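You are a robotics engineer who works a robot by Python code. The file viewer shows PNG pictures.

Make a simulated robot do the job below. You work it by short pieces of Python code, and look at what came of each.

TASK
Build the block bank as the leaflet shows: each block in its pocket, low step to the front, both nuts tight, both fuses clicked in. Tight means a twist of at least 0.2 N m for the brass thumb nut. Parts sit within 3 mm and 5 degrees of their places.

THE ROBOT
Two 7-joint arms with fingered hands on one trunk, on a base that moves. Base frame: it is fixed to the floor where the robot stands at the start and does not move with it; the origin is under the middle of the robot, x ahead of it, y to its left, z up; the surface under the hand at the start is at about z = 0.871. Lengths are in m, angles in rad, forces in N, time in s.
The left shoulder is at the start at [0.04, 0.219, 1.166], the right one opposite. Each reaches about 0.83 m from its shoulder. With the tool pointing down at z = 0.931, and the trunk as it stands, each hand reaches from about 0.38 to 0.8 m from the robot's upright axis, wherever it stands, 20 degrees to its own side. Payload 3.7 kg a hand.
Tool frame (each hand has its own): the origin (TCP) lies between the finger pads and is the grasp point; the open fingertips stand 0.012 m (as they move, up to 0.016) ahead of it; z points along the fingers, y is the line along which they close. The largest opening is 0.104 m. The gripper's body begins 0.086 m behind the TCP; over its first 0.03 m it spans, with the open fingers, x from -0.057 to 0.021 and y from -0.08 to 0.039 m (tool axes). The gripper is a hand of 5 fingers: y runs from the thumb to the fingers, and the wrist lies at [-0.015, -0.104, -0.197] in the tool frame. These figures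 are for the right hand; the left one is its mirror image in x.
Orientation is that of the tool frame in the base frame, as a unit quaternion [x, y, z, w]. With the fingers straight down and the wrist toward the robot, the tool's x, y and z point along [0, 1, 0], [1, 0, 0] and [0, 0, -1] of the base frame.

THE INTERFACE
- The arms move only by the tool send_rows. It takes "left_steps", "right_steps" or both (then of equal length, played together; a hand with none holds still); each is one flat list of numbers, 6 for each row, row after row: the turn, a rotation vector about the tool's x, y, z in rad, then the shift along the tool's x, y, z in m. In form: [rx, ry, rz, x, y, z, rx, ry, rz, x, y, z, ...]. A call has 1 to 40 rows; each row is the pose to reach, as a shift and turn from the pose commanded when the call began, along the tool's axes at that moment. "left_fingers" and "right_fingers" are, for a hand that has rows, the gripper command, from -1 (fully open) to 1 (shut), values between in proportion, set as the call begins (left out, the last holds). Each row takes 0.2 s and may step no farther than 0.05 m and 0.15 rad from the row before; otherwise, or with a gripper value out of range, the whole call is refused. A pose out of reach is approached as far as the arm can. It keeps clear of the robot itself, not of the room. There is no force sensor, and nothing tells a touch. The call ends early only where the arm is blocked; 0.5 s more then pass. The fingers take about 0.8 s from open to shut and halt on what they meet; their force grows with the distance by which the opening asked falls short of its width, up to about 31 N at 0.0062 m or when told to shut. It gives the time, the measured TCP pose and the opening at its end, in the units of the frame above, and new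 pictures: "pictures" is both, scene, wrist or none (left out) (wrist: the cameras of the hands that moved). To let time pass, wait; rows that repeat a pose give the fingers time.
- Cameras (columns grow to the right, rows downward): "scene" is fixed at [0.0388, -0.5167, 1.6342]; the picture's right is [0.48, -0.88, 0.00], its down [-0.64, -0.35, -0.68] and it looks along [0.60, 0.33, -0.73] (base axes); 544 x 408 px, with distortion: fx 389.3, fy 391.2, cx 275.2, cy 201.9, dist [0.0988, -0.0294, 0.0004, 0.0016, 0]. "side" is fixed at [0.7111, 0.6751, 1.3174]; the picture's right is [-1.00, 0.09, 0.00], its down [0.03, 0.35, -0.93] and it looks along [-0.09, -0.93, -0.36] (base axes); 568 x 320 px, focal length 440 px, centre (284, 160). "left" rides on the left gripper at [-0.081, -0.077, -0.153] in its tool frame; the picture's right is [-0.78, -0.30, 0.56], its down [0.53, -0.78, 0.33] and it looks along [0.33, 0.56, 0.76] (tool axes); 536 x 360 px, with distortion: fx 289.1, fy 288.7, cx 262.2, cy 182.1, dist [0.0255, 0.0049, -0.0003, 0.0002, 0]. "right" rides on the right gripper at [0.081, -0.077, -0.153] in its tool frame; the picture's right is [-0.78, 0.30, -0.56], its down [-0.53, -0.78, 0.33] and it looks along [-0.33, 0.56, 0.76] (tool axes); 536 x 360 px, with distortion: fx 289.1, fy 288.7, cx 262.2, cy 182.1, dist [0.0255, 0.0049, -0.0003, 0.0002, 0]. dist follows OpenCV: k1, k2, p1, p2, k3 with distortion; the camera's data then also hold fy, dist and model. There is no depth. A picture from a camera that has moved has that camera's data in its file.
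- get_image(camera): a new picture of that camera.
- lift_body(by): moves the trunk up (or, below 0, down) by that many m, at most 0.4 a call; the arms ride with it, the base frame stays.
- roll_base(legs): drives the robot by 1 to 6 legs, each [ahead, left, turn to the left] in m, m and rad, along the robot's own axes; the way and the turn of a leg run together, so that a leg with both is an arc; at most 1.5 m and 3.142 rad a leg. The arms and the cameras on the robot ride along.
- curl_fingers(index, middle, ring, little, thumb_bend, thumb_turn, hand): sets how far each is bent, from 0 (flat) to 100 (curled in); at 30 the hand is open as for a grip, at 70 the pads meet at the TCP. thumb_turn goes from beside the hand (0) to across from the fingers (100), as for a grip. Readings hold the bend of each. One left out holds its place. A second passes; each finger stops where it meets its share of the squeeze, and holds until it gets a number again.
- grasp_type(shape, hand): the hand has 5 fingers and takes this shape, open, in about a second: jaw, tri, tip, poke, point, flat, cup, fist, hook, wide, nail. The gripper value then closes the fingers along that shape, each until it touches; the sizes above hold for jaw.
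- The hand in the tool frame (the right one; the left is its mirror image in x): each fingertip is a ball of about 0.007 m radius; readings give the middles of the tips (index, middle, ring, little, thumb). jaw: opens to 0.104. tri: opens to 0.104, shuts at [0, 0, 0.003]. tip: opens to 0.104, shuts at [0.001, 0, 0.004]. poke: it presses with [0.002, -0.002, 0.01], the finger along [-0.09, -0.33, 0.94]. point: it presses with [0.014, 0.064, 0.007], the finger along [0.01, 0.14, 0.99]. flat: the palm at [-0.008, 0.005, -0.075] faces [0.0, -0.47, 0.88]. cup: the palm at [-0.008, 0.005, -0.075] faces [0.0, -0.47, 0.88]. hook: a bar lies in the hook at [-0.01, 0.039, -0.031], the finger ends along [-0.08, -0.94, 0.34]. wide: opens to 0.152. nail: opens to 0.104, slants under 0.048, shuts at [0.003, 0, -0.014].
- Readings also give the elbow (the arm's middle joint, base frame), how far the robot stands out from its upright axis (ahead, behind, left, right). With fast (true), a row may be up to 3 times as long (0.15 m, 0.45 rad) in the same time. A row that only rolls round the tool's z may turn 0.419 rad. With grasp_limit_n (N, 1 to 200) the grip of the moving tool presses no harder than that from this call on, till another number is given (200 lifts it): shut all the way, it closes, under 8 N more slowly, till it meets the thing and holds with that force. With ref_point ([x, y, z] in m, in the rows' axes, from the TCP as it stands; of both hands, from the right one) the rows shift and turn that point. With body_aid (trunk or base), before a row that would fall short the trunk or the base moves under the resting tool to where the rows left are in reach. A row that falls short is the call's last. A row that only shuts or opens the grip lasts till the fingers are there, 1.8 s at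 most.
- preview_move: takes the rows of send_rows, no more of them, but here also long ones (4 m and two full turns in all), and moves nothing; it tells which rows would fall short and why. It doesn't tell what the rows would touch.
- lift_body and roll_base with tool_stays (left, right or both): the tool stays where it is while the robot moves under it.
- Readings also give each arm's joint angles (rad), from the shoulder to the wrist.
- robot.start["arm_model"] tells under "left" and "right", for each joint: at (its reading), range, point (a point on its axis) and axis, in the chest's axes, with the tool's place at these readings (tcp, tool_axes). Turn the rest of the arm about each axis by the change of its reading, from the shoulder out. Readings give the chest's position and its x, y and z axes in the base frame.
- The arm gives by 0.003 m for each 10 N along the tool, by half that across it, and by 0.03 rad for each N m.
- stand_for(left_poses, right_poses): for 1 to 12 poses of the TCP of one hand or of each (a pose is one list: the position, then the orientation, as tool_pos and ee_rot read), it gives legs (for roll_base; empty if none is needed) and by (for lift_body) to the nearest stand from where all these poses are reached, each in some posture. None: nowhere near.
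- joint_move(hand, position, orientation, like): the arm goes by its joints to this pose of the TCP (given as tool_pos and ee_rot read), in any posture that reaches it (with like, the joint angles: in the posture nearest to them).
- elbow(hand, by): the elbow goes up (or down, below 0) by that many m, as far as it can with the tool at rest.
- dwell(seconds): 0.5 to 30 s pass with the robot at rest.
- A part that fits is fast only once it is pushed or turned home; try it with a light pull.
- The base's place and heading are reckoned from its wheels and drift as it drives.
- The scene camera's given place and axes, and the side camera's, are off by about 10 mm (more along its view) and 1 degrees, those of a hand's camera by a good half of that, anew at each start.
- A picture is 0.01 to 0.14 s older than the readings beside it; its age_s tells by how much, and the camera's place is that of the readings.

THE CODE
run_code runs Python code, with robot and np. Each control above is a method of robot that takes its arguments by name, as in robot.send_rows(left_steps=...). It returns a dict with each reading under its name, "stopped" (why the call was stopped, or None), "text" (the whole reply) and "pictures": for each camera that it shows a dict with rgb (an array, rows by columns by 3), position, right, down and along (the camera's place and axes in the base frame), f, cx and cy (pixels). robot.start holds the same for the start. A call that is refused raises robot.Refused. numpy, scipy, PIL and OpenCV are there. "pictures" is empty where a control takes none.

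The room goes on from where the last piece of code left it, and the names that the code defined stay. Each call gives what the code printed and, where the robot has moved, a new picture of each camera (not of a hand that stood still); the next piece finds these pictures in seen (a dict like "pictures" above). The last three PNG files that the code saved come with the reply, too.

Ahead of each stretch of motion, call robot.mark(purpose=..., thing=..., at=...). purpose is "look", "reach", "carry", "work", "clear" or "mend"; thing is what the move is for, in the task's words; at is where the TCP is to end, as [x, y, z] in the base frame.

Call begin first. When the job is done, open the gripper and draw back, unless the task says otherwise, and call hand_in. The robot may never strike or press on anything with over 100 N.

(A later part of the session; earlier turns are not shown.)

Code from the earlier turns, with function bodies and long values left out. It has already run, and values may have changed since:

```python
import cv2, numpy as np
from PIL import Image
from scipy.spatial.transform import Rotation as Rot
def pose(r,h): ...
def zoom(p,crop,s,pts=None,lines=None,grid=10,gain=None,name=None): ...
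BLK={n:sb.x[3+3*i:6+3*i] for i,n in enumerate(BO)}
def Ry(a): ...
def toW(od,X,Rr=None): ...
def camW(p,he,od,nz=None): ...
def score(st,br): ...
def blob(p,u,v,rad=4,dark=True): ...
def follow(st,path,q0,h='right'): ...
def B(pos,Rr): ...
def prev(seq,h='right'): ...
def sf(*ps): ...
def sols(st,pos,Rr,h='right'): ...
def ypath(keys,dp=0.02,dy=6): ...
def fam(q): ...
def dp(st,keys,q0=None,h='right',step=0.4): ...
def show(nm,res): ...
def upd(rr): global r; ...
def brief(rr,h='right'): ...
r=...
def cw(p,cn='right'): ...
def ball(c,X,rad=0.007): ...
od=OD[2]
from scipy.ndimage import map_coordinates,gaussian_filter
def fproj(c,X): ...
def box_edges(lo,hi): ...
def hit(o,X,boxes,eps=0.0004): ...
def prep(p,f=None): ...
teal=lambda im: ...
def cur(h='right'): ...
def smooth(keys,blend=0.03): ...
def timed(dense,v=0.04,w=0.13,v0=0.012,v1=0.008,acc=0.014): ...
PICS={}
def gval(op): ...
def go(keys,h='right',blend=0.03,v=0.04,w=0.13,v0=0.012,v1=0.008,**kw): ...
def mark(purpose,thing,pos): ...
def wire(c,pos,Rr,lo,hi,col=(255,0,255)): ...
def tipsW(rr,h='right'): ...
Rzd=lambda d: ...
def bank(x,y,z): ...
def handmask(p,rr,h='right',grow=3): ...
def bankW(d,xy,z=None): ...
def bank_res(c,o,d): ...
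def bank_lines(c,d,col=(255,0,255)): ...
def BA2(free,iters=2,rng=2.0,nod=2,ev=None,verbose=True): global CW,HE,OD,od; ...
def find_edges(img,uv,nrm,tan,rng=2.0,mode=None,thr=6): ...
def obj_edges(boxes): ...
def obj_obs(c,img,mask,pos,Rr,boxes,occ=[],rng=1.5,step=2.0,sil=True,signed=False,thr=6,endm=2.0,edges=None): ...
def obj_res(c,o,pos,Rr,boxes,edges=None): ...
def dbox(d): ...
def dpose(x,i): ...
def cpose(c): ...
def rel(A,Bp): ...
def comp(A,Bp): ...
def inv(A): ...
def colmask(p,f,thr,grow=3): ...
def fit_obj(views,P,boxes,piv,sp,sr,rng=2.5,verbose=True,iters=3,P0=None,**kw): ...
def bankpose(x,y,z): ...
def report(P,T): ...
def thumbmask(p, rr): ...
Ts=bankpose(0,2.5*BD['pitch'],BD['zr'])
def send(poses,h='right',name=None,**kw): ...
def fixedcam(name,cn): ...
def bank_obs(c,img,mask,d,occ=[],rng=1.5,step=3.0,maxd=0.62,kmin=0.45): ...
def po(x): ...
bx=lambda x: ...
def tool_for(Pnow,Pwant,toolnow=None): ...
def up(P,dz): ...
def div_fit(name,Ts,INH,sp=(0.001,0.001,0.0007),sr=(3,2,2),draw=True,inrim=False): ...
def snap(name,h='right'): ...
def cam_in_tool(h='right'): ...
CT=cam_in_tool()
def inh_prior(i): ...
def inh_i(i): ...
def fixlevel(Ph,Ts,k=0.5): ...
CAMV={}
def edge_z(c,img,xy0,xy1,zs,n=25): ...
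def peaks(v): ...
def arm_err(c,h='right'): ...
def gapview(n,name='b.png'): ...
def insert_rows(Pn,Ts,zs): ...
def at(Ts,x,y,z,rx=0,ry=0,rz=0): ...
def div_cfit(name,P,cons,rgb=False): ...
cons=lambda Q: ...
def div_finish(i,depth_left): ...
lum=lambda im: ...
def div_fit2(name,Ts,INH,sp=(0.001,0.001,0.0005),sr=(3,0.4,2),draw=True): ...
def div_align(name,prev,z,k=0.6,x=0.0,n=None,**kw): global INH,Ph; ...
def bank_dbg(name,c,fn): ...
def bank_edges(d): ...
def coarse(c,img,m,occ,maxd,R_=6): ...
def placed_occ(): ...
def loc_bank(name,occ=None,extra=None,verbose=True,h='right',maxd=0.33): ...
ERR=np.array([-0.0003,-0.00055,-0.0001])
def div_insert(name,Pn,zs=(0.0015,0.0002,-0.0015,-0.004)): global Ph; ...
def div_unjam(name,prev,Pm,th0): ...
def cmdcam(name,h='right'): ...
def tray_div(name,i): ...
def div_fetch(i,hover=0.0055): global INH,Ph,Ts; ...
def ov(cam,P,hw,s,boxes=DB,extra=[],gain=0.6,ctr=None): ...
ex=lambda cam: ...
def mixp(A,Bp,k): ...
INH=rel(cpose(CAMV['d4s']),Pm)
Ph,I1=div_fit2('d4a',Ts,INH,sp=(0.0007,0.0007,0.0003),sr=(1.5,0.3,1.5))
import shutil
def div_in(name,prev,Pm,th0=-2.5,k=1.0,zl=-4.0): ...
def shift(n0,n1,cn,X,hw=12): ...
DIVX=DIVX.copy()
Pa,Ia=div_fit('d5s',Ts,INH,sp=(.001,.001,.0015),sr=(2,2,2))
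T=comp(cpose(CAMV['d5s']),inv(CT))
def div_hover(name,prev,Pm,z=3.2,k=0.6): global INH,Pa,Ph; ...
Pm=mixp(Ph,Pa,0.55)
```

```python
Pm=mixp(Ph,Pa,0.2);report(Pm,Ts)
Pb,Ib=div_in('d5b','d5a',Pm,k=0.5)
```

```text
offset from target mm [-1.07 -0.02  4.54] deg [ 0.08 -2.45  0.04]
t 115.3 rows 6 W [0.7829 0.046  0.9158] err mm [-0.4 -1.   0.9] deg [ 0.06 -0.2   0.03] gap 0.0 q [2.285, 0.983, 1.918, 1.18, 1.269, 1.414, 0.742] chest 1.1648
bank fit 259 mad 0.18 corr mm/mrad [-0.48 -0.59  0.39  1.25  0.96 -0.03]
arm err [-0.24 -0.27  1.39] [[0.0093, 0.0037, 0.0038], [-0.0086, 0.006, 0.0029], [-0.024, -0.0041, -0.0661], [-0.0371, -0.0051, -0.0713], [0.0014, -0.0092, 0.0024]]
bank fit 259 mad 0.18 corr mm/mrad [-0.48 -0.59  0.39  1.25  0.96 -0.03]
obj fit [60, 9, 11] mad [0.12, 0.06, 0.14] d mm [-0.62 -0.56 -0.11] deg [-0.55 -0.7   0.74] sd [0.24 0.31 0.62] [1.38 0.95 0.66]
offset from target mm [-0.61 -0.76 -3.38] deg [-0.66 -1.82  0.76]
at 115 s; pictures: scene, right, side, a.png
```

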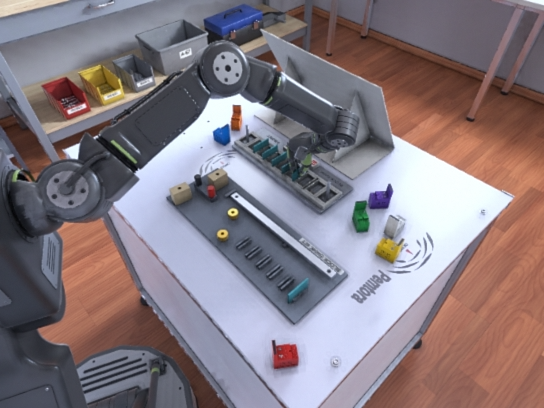

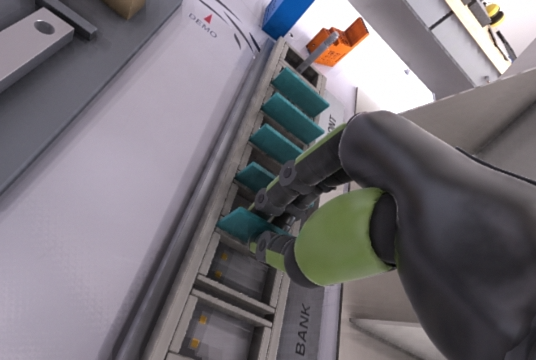

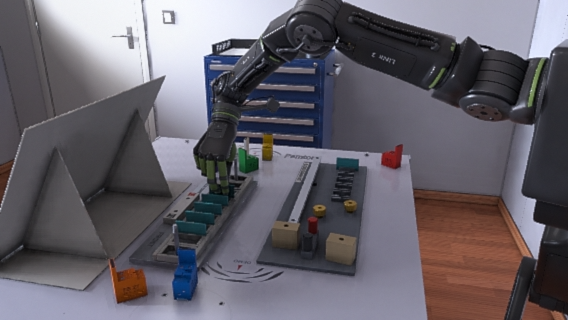

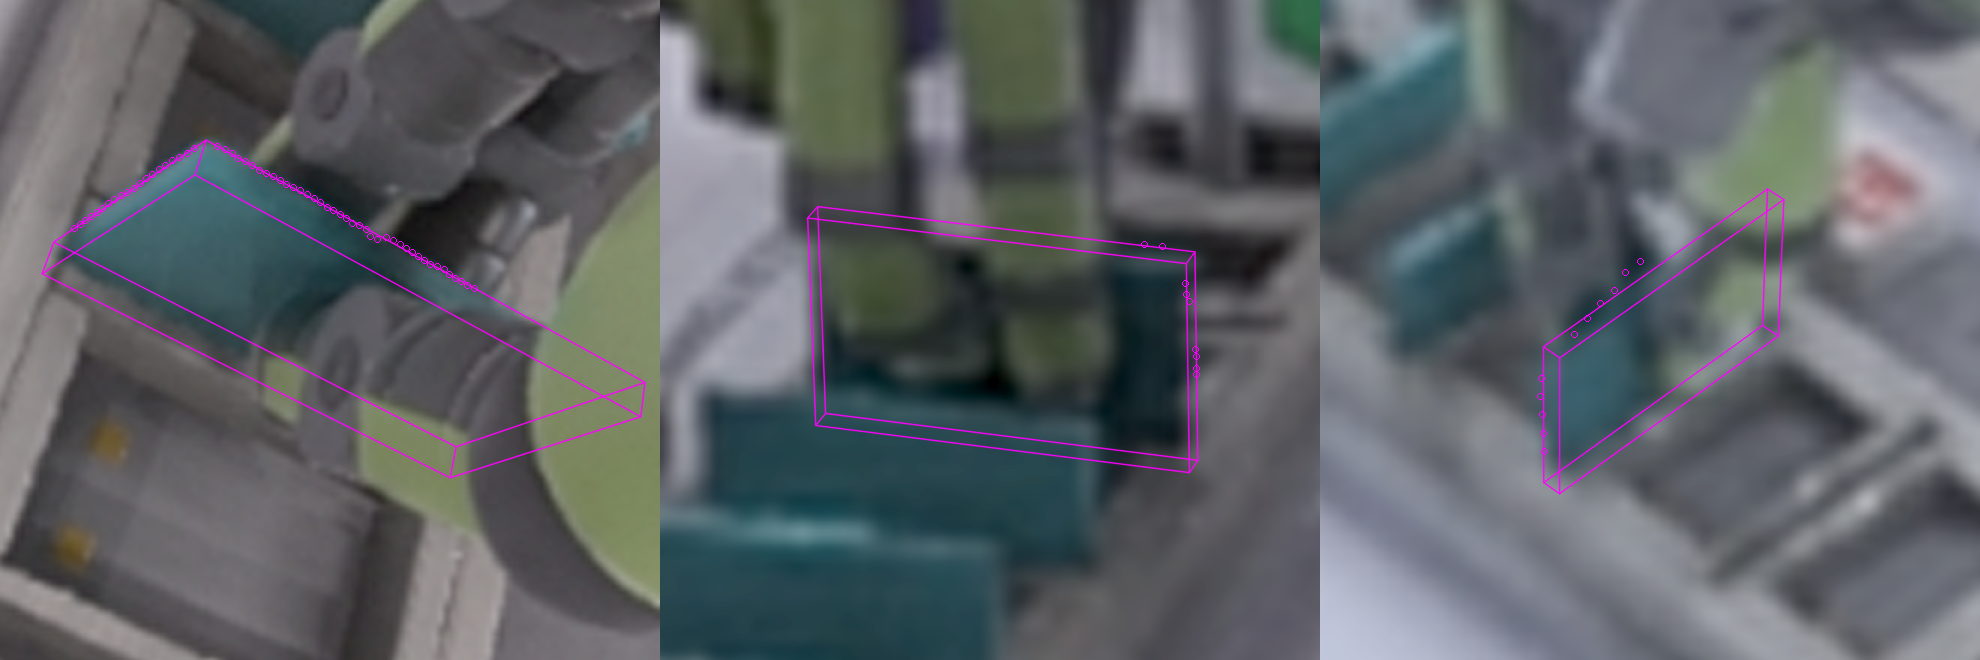

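```python
div_finish(4,0.0075)
div_fetch(5)
shutil.copy('a.png','b.png')
Pa,Ia=div_fit('d6s',Ts,INH,sp=(.001,.001,.0015),sr=(2,2,2))
T=comp(cpose(CAMV['d6s']),inv(CT));print('in tool',rel(T,Pa)[0]*1000,rel(T,Ph)[0]*1000)
for n in ['d6g0','d6g1']:print(n,PICS[n]['cmd'][0],toW(od,*pose(PICS[n]['r'],'right'))[0])
```

```text
t 115.9 rows 2 W [0.7837 0.0475 0.9085] err mm [0.4 0.5 1.1] deg [ 0.08 -0.32  0.03] gap 0.0 q [2.272, 0.995, 1.939, 1.173, 1.267, 1.401, 0.738] chest 1.1648
t 117.2 rows 1 W [0.7817 0.0469 0.9065] err mm [-1.6  0.  -0.9] deg [-0.08  0.01 -0.08] gap 0.015 q [2.271, 0.997, 1.941, 1.175, 1.267, 1.401, 0.738] chest 1.1648
t 120.4 rows 14 W [ 0.5282 -0.1952  0.9066] err mm [-2.4 -0.  -0.2] deg [0.08 0.24 0.11] gap 0.0148 q [2.609, 1.307, 1.005, 1.576, 1.21, 1.763, -0.162] chest 1.1632
obj fit [41] mad [0.08] d mm [ 0.   -2.22 -0.04] deg [ 1.72 -0.   -0.01] sd [2.   0.18 0.3 ] [0.37 0.2  0.31]
t 122.6 rows 1 W [ 0.528  -0.1949  0.9065] err mm [-2.5  0.2 -0.3] deg [-0.05  0.34 -0.  ] gap 0.0004 q [2.609, 1.306, 1.007, 1.578, 1.21, 1.759, -0.161] chest 1.1632
[[0.0091, 0.0058, 0.0046], [-0.0083, 0.005, 0.0037], [-0.0248, -0.0056, -0.0655], [-0.0373, -0.0058, -0.0704], [0.0, -0.0093, 0.003]]
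vs first [-0.5002 -0.0853 -0.1042]
t 125.7 rows 13 W [0.7827 0.0064 0.9271] err mm [-1.7  0.4  0.4] deg [-0.15  0.26 -0.11] gap 0.0002 q [2.393, 1.065, 1.791, 1.108, 1.239, 1.496, 0.702] chest 1.1652
[[0.0091, 0.0058, 0.0046], [-0.0083, 0.005, 0.0037], [-0.0245, -0.0046, -0.0654], [-0.0367, -0.0051, -0.0703], [0.0009, -0.0091, 0.0034]]
bank fit 201 mad 0.16 corr mm/mrad [-0.92 -1.02 -0.06  0.16  1.76 -0.81]
offset from target mm [ 0.05 -1.66  6.18] deg [ 1.77 -2.4  -3.75]
obj fit [76, 73] mad [0.08, 0.08] d mm [ 2.21 -1.11 -0.05] deg [ 1.57 -0.01 -3.78] sd [0.19 0.32 0.49] [0.19 0.26 0.32]
offset from target mm [ 0.03 -1.73  6.19] deg [ 1.62 -2.36 -3.91]
offset from target mm [-0.03 -1.78  6.2 ] deg [ 1.44 -2.28 -3.95]
arm err [-2.75 -1.73  0.54]
bank fit 201 mad 0.16 corr mm/mrad [-0.92 -1.02 -0.06  0.16  1.76 -0.81]
obj fit [88, 27, 15] mad [0.07, 0.33, 0.15] d mm [-0.52 -1.14  1.74] deg [ 0.8  -0.37 -0.06] sd [0.15 0.29 0.44] [0.21 0.42 0.39]
offset from target mm [-0.53 -2.62  7.9 ] deg [ 2.23 -2.68 -4.  ]
in tool [-2.5701 -1.7433 24.7334] [-2.9859 -1.023  26.5127]
d6g0 [ 0.5305 -0.1951  0.9068] [ 0.5282 -0.1952  0.9066]
d6g1 [ 0.5305 -0.1951  0.9068] [ 0.528  -0.1949  0.9065]
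at 126 s; pictures: scene, right, side, b.png, a.png
```

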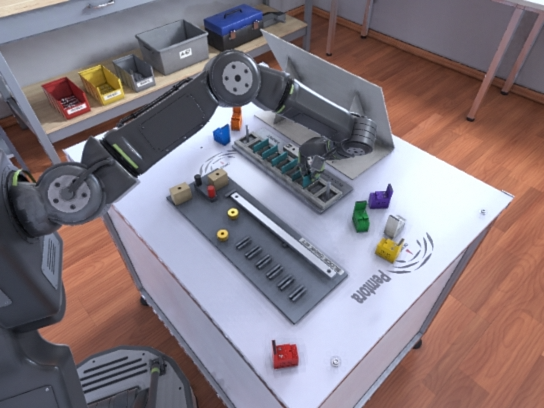

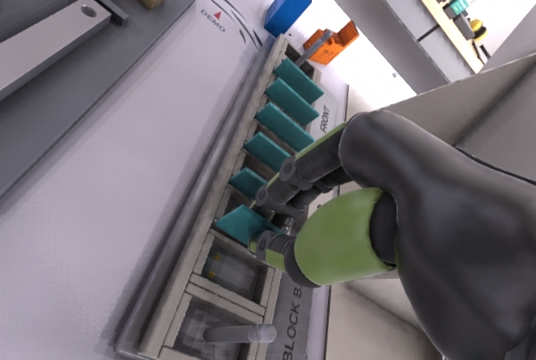

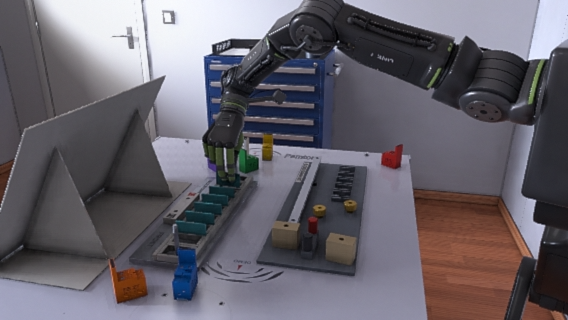

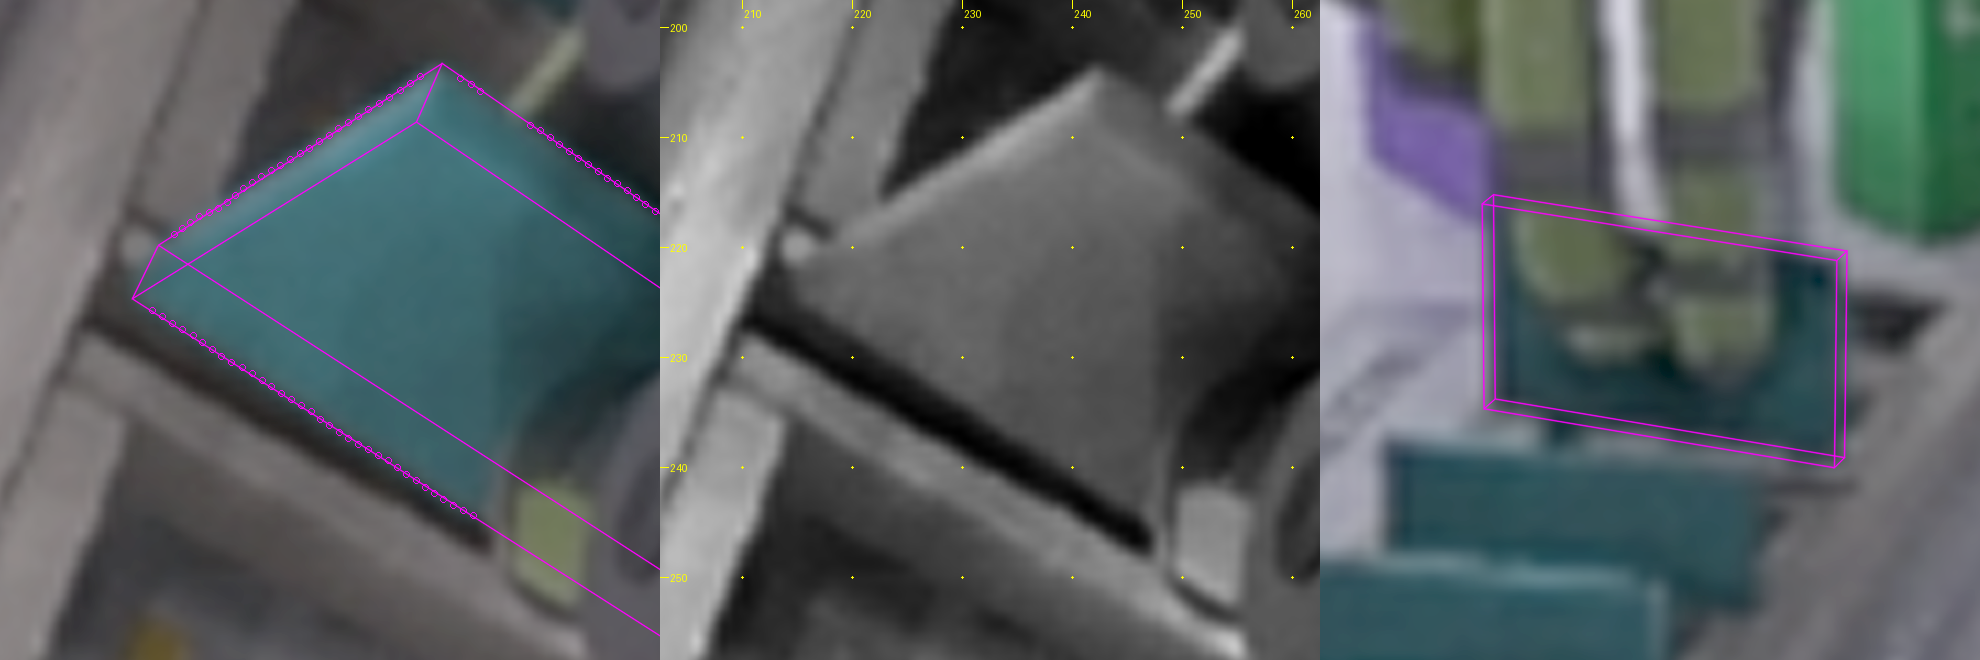

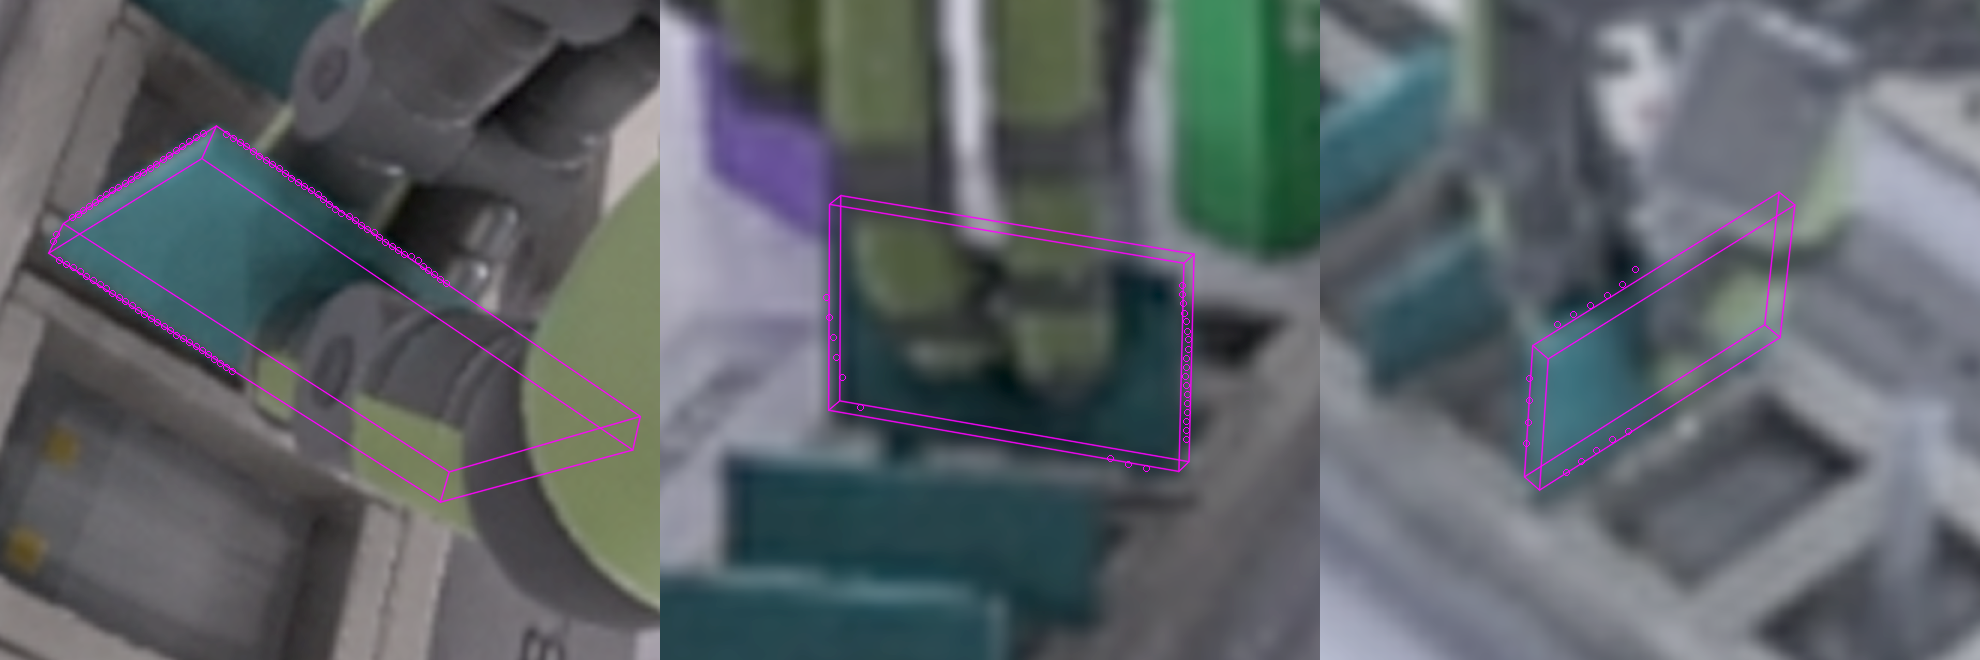

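```python
Pm=mixp(Ph,Pa,0.25);report(Pm,Ts)
div_hover('d6a','d6s',Pm,k=0.4)
```

```text
offset from target mm [-0.15 -1.99  6.63] deg [ 1.64 -2.38 -3.96]
t 126.5 rows 2 W [0.7815 0.0075 0.9237] err mm [-2.1 -0.6  0.2] deg [-0.12  0.11 -0.14] gap 0.0002 q [2.363, 1.061, 1.824, 1.086, 1.197, 1.497, 0.674] chest 1.1651
[[0.0091, 0.0058, 0.0046], [-0.0083, 0.005, 0.0037], [-0.0245, -0.0046, -0.0654], [-0.0367, -0.0051, -0.0703], [0.0009, -0.0091, 0.0034]]
bank fit 197 mad 0.16 corr mm/mrad [-0.35 -0.3   1.54  0.68  4.78 -4.06]
offset from target mm [0.94 1.28 4.28] deg [ 0.52 -2.67  0.1 ]
obj fit [53, 72] mad [0.09, 0.1] d mm [ 0.07  0.05 -0.  ] deg [ 0.31 -0.08  0.03] sd [0.11 0.2  0.29] [0.17 0.24 0.32]
offset from target mm [0.9  1.24 4.27] deg [ 0.41 -2.67  0.03]
offset from target mm [0.79 1.09 4.27] deg [ 0.14 -2.56 -0.08]
arm err [-0.9  -0.35  1.39]
bank fit 197 mad 0.16 corr mm/mrad [-0.35 -0.3   1.54  0.68  4.78 -4.06]
obj fit [86, 6, 13] mad [0.09, 0.48, 0.3] d mm [ 0.44  0.62 -0.95] deg [ 0.16 -0.22  0.04] sd [0.29 0.58 0.91] [0.31 0.45 0.43]
offset from target mm [1.35 1.77 3.35] deg [ 0.3  -2.78 -0.04]
at 126 s; pictures: scene, right, side, b.png, a.png
```

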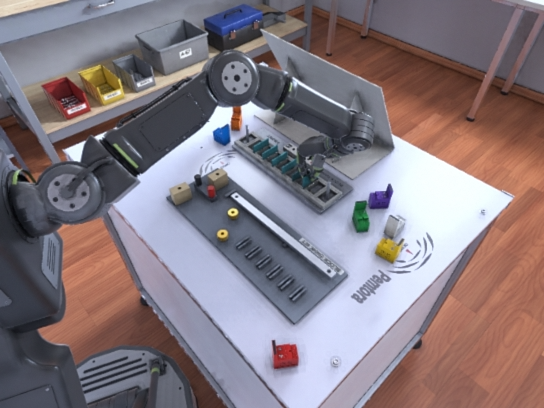

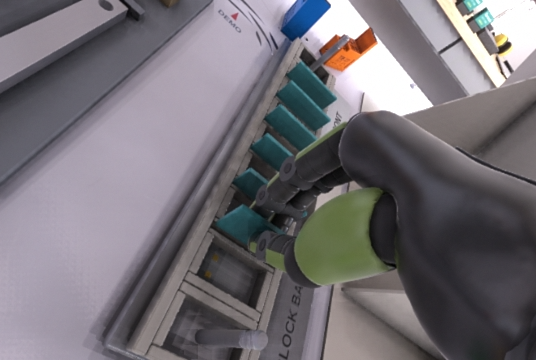

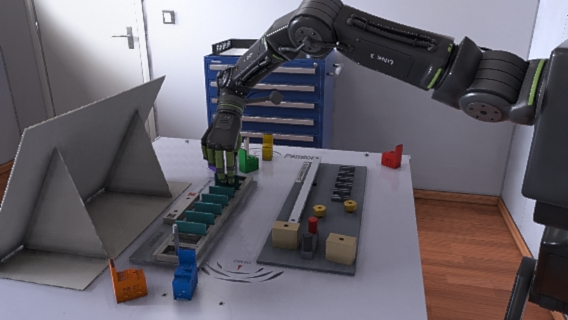

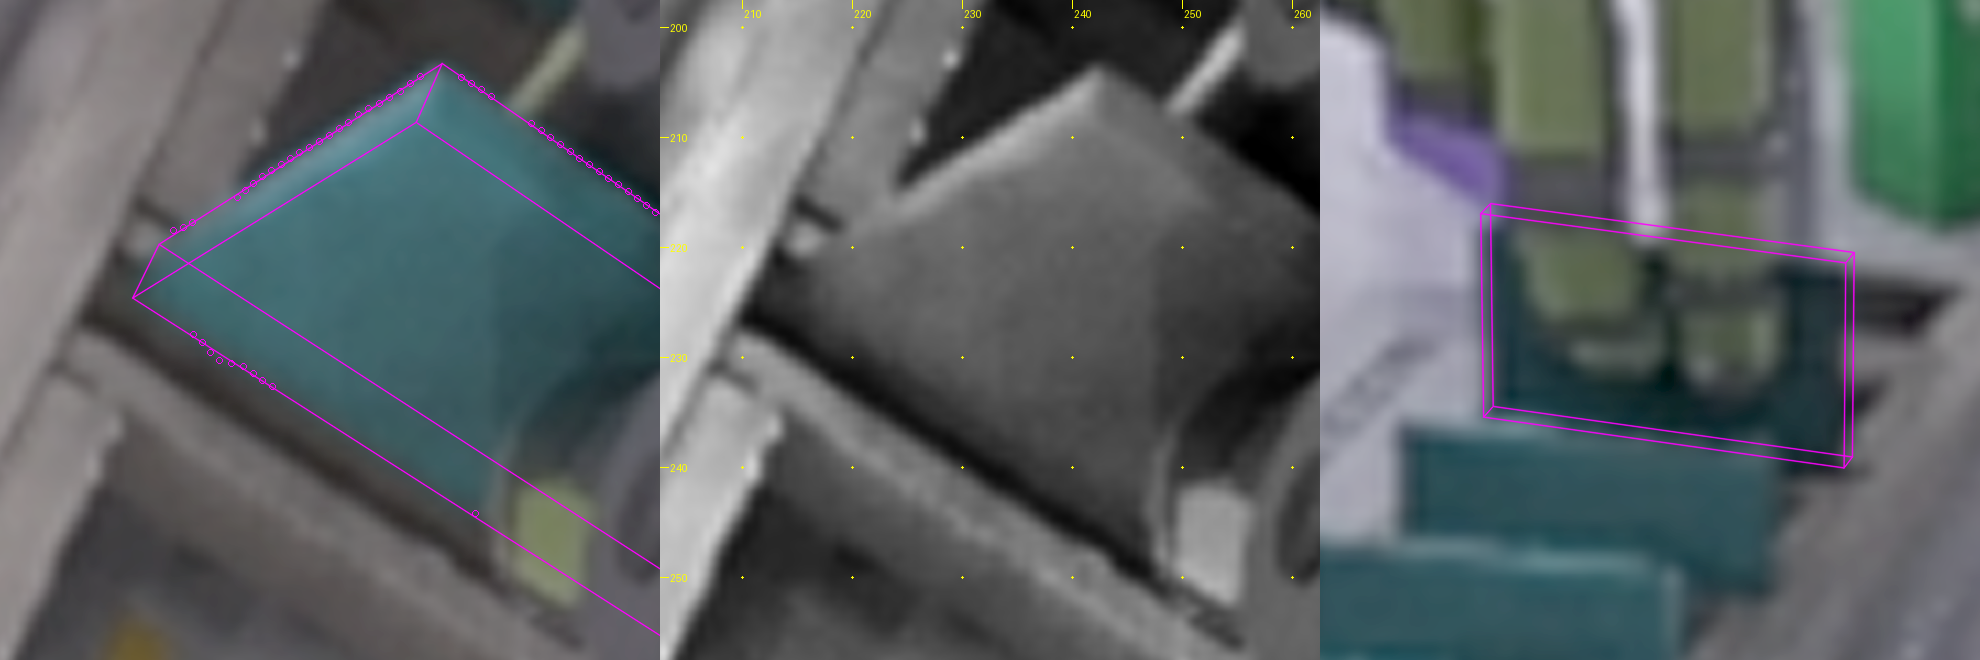

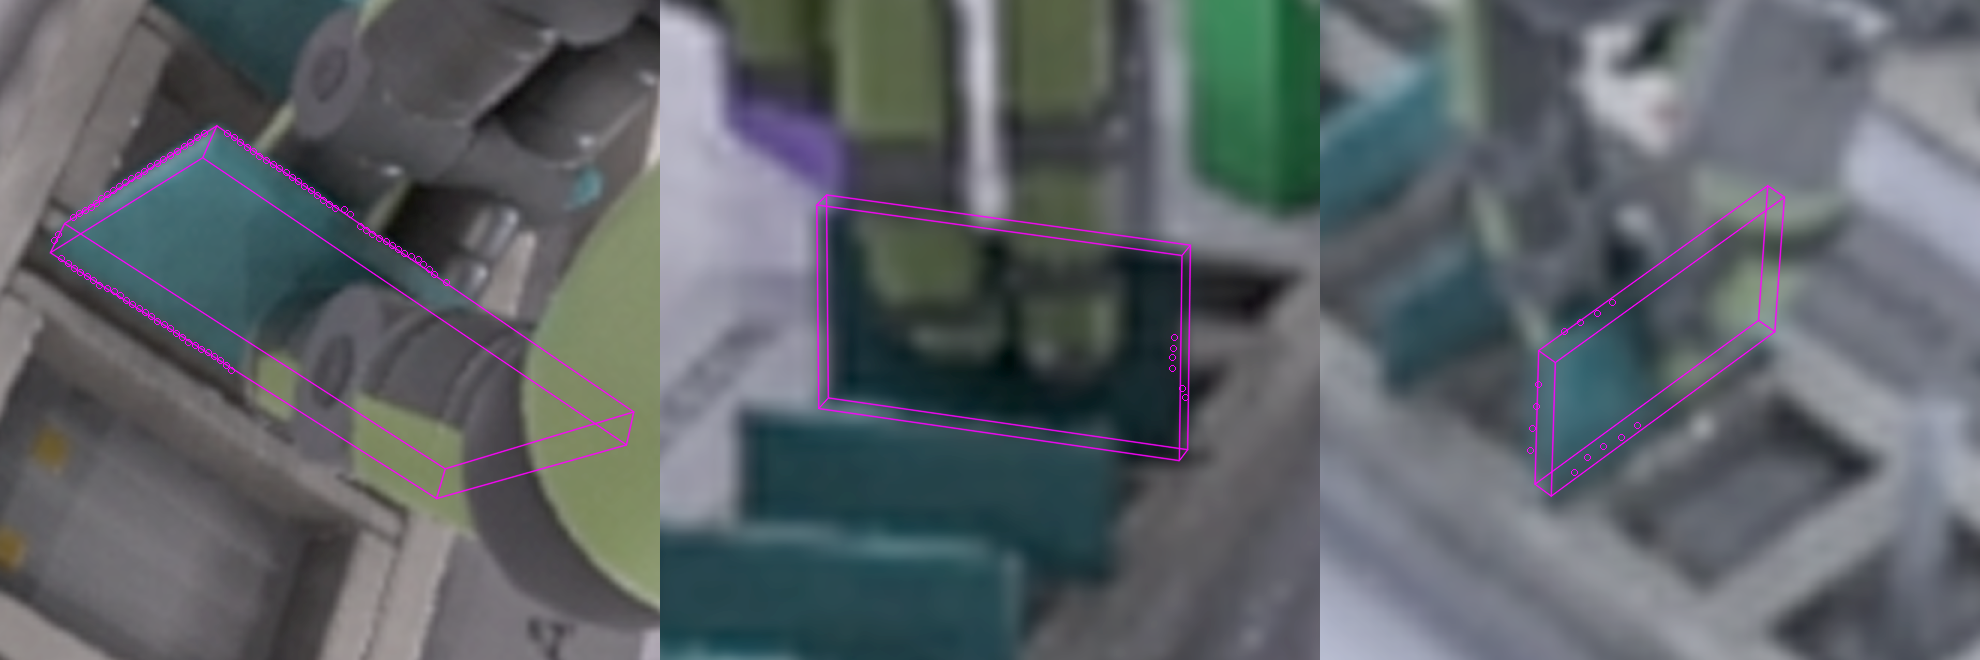

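```python
Pm=mixp(Ph,Pa,0.1);report(Pm,Ts)
Pb,Ib=div_in('d6b','d6a',Pm,k=0.3)
```

```text
offset from target mm [0.85 1.15 4.18] deg [ 0.15 -2.58 -0.08]
t 128.0 rows 6 W [0.7832 0.0075 0.9148] err mm [ 0.7  0.4 -1.1] deg [-0.29  0.08 -0.16] gap 0.0002 q [2.332, 1.091, 1.864, 1.033, 1.173, 1.504, 0.719] chest 1.1651
bank fit 179 mad 0.18 corr mm/mrad [-0.27 -0.18  1.18  2.72  4.59 -1.32]
arm err [0.01 0.16 0.65] [[0.0091, 0.0058, 0.0046], [-0.0083, 0.005, 0.0037], [-0.0245, -0.0046, -0.0654], [-0.0367, -0.0051, -0.0703], [0.0009, -0.0091, 0.0034]]
bank fit 179 mad 0.18 corr mm/mrad [-0.27 -0.18  1.18  2.72  4.59 -1.32]
obj fit [59, 15, 10] mad [0.11, 0.27, 0.15] d mm [-0.35 -0.82  0.56] deg [-2.83 -0.17 -0.01] sd [0.19 0.36 0.72] [1.75 0.91 0.72]
offset from target mm [-0.43 -1.43 -3.73] deg [-3.04 -0.85  0.02]
at 128 s; pictures: scene, right, side, a.png
```

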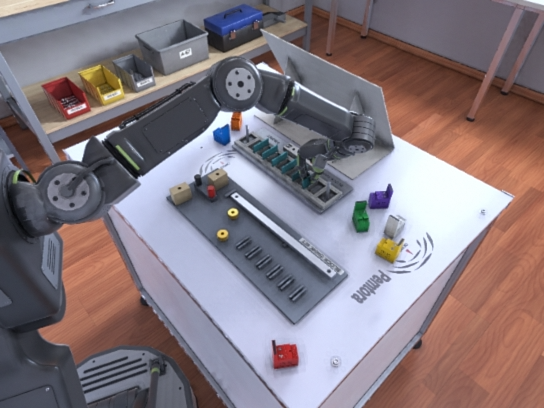

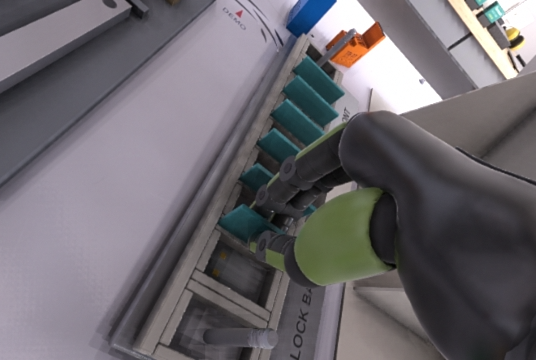

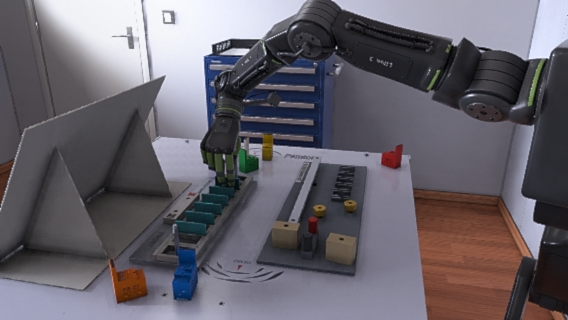

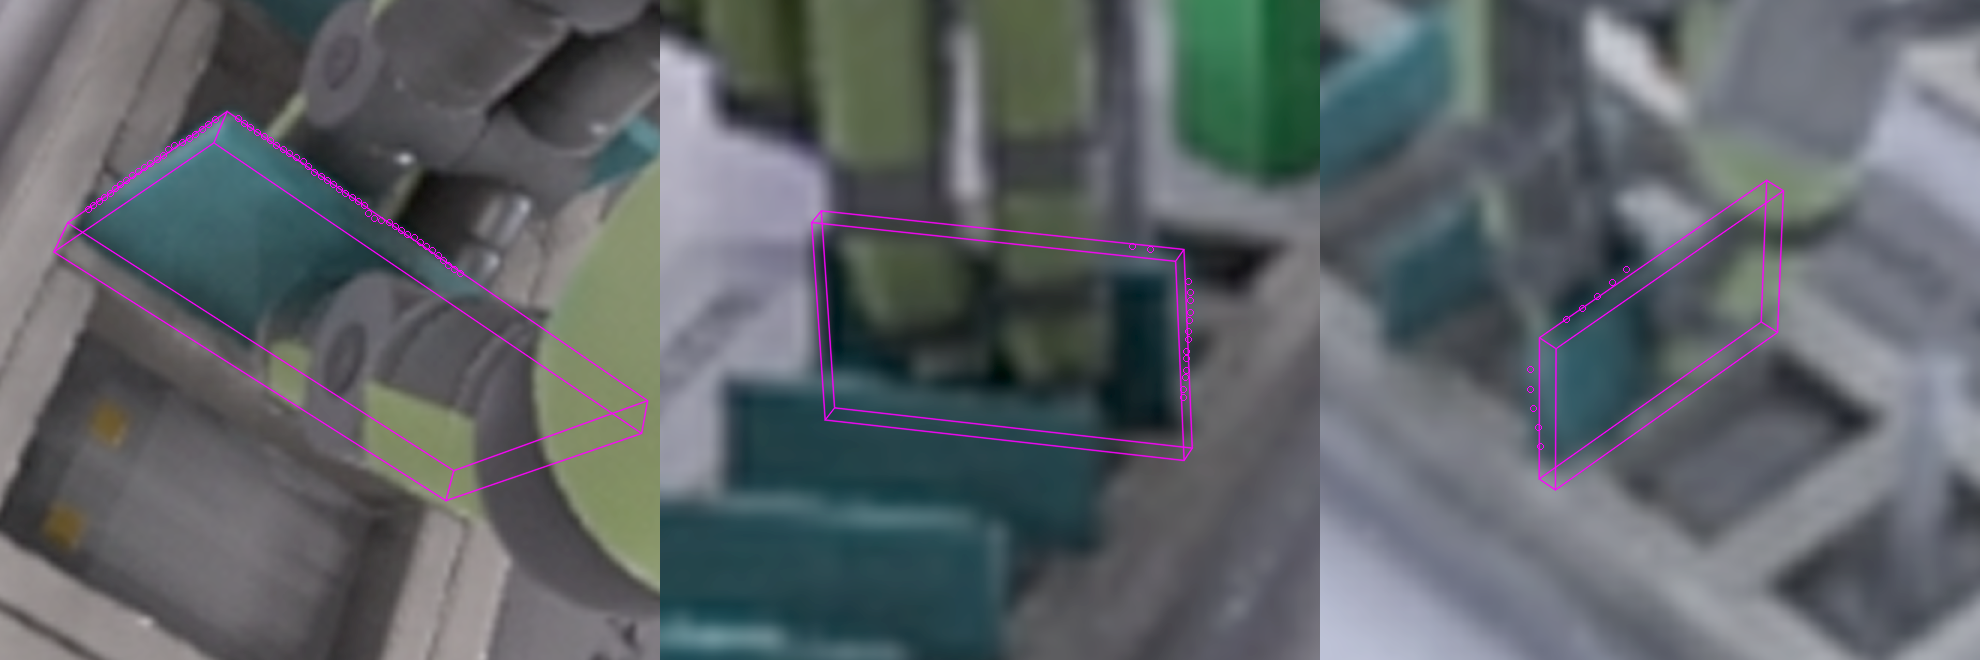

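```python
div_finish(5,0.0065)
snap('d6z')
cs=fixedcam('d6z','side');cc=fixedcam('d6z','scene')
print(BLK)
def crop_at(cam,X,hw,s,**kw):
    u,v=fproj(cam,np.array([X]))[0].astype(int);return np.array(zoom(cam,(u-hw,v-hw,u+hw,v+hw),s,**kw))
Xb=np.array([0.785,0.355,0.9])
ims=[crop_at(cs,Xb,60,8,gain=0.6),crop_at(fixedcam('d2g1','scene'),Xb,30,16,gain=0.8)]
Image.fromarray(np.hstack(ims)).save('a.png')
ims=[]
for n in ['d1s','d2s','d3s']:
    ims.append(crop_at(cw(PICS[n]['right']),Xb,80,4,gain=0.8))
Image.fromarray(np.hstack(ims)).save('b.png')
```

```text
t 128.6 rows 2 W [0.7822 0.0068 0.909 ] err mm [-0.3 -0.3 -0.4] deg [-0.29  0.08 -0.05] gap 0.0002 q [2.321, 1.101, 1.885, 1.03, 1.169, 1.492, 0.717] chest 1.1652
t 129.9 rows 1 W [0.7819 0.0067 0.9088] err mm [-0.6 -0.4 -0.6] deg [-0.16 -0.02 -0.05] gap 0.0153 q [2.321, 1.101, 1.885, 1.03, 1.169, 1.492, 0.716] chest 1.1652
{'orange': array([0.8244, 0.3695, 3.8286]), 'blue': array([0.7436, 0.342 , 1.7374]), 'green': array([ 0.7887, -0.1603,  4.102 ]), 'purple': array([ 0.8758, -0.1493,  2.4254]), 'yellow': array([ 0.7629, -0.2593,  1.7158]), 'white': array([ 0.8348, -0.2278,  0.0116]), 'red': array([ 0.4197, -0.2718, -0.6179])}
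at 130 s; pictures: scene, right, side, a.png, b.png
```

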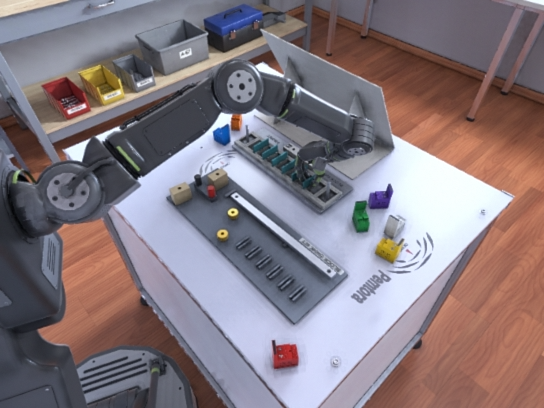

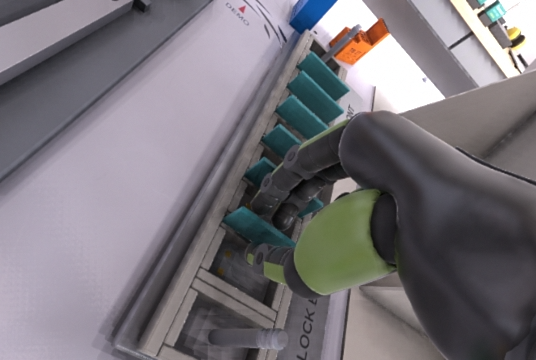

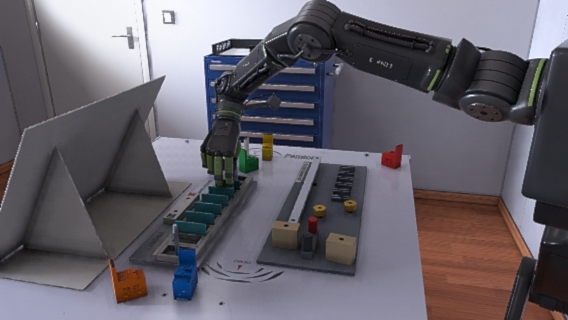

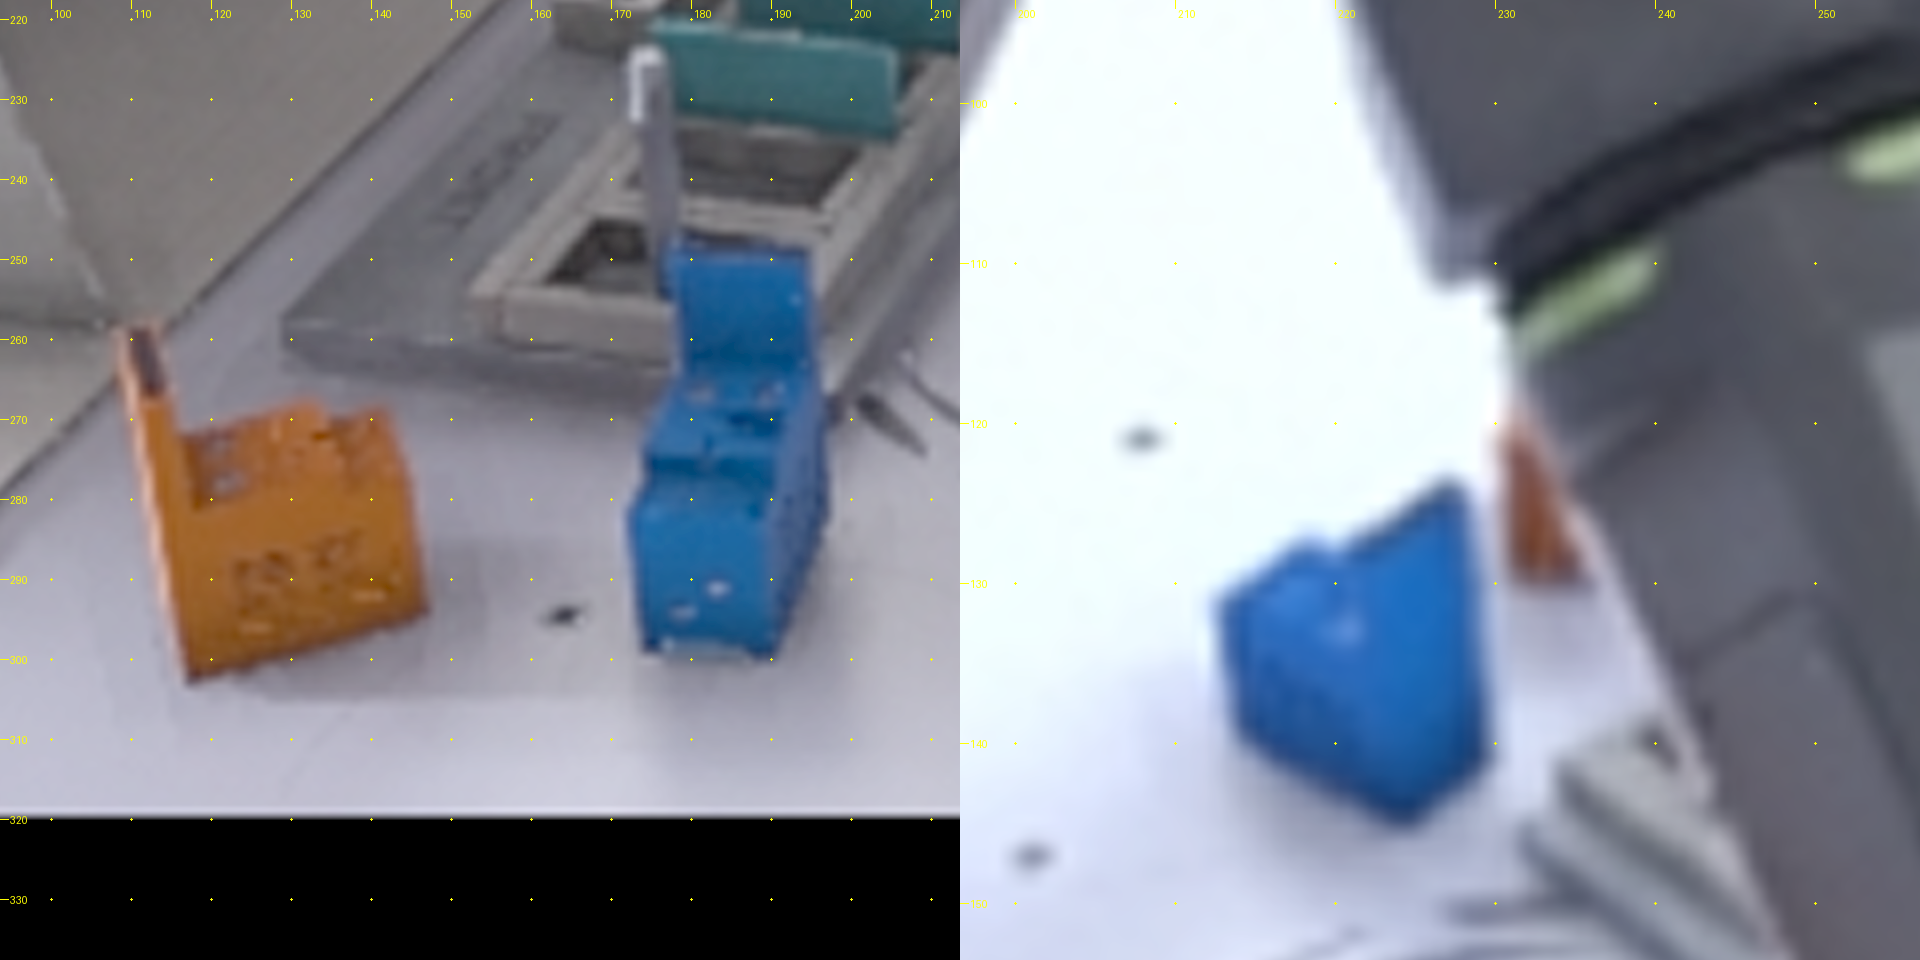

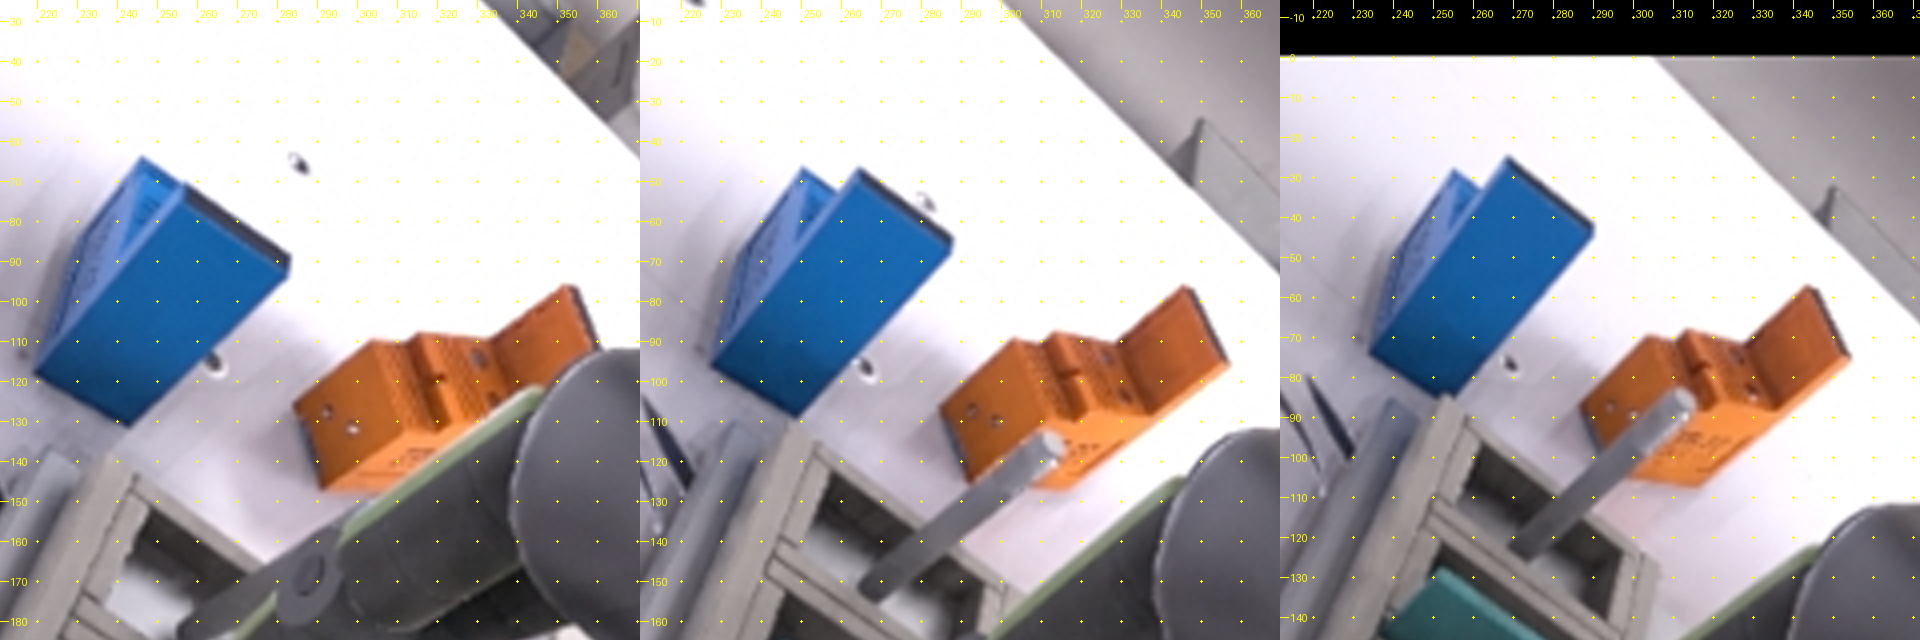

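```python
def bboxes(s):
    L,Wd,h1,h2,h3,ls,tf=s
    return [(np.array([L/2-ls,-Wd/2,0]),np.array([L/2,Wd/2,h1])),(np.array([-L/2+tf,-Wd/2,0]),np.array([L/2-ls,Wd/2,h2])),(np.array([-L/2,-Wd/2,0]),np.array([-L/2+tf,Wd/2,h3]))]
def bedges(s):
    L,Wd,h1,h2,h3,ls,tf=s
    pr=[(-L/2,0),(L/2,0),(L/2,h1),(L/2-ls,h1),(L/2-ls,h2),(-L/2+tf,h2),(-L/2+tf,h3),(-L/2,h3)];E=[]
    for i,(x,z) in enumerate(pr):
        x2,z2=pr[(i+1)%8]
        for y in(-Wd/2,Wd/2):E.append([[x,y,z],[x2,y,z2]])
        E.append([[x,-Wd/2,z],[x,Wd/2,z]])
    return np.array(E,float)
def ewire(c,P,E,col=(255,0,255),boxes=None):
    out=[]
    for e in E:
        X=P[0]+P[1].apply(e)
        if boxes is not None and hit(c['position'],X.mean(0)[None],[(P[0],P[1],lo,hi) for lo,hi in boxes])[0]:continue
        out.append((*fproj(c,X),col))
    return out
BS=np.array([0.045,0.026,0.034,0.040,0.065,0.012,0.005])
def bpose(v): return np.array([v[0],v[1],0.871]),Rot.from_euler('z',v[2])
for n in ['d1s','d2s','d3s','d2a','d3a','d4s']:
    if n not in CAMV:print('missing',n)
BL={k:v.copy() for k,v in BLK.items()}
def showb(cams,names,hw,s,name='a.png',gain=0.8):
    ims=[]
    for cam,hw_ in zip(cams,hw):
        X=np.mean([bpose(BL[k])[0] for k in names],0)+[0,0,0.03]
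        ims.append(crop_at(cam,X,hw_,s/hw_/2,gain=gain,grid=0,lines=[l for k in names for l in ewire(cam,bpose(BL[k]),bedges(BS),boxes=bboxes(BS))]))
    Image.fromarray(np.hstack([i[:s-1,:s-1] for i in ims])).save(name)
showb([CAMV['d1s'],CAMV['d2s'],cs],['blue','orange'],[80,80,55],640)
```

```text
at 130 s; pictures: a.png
```

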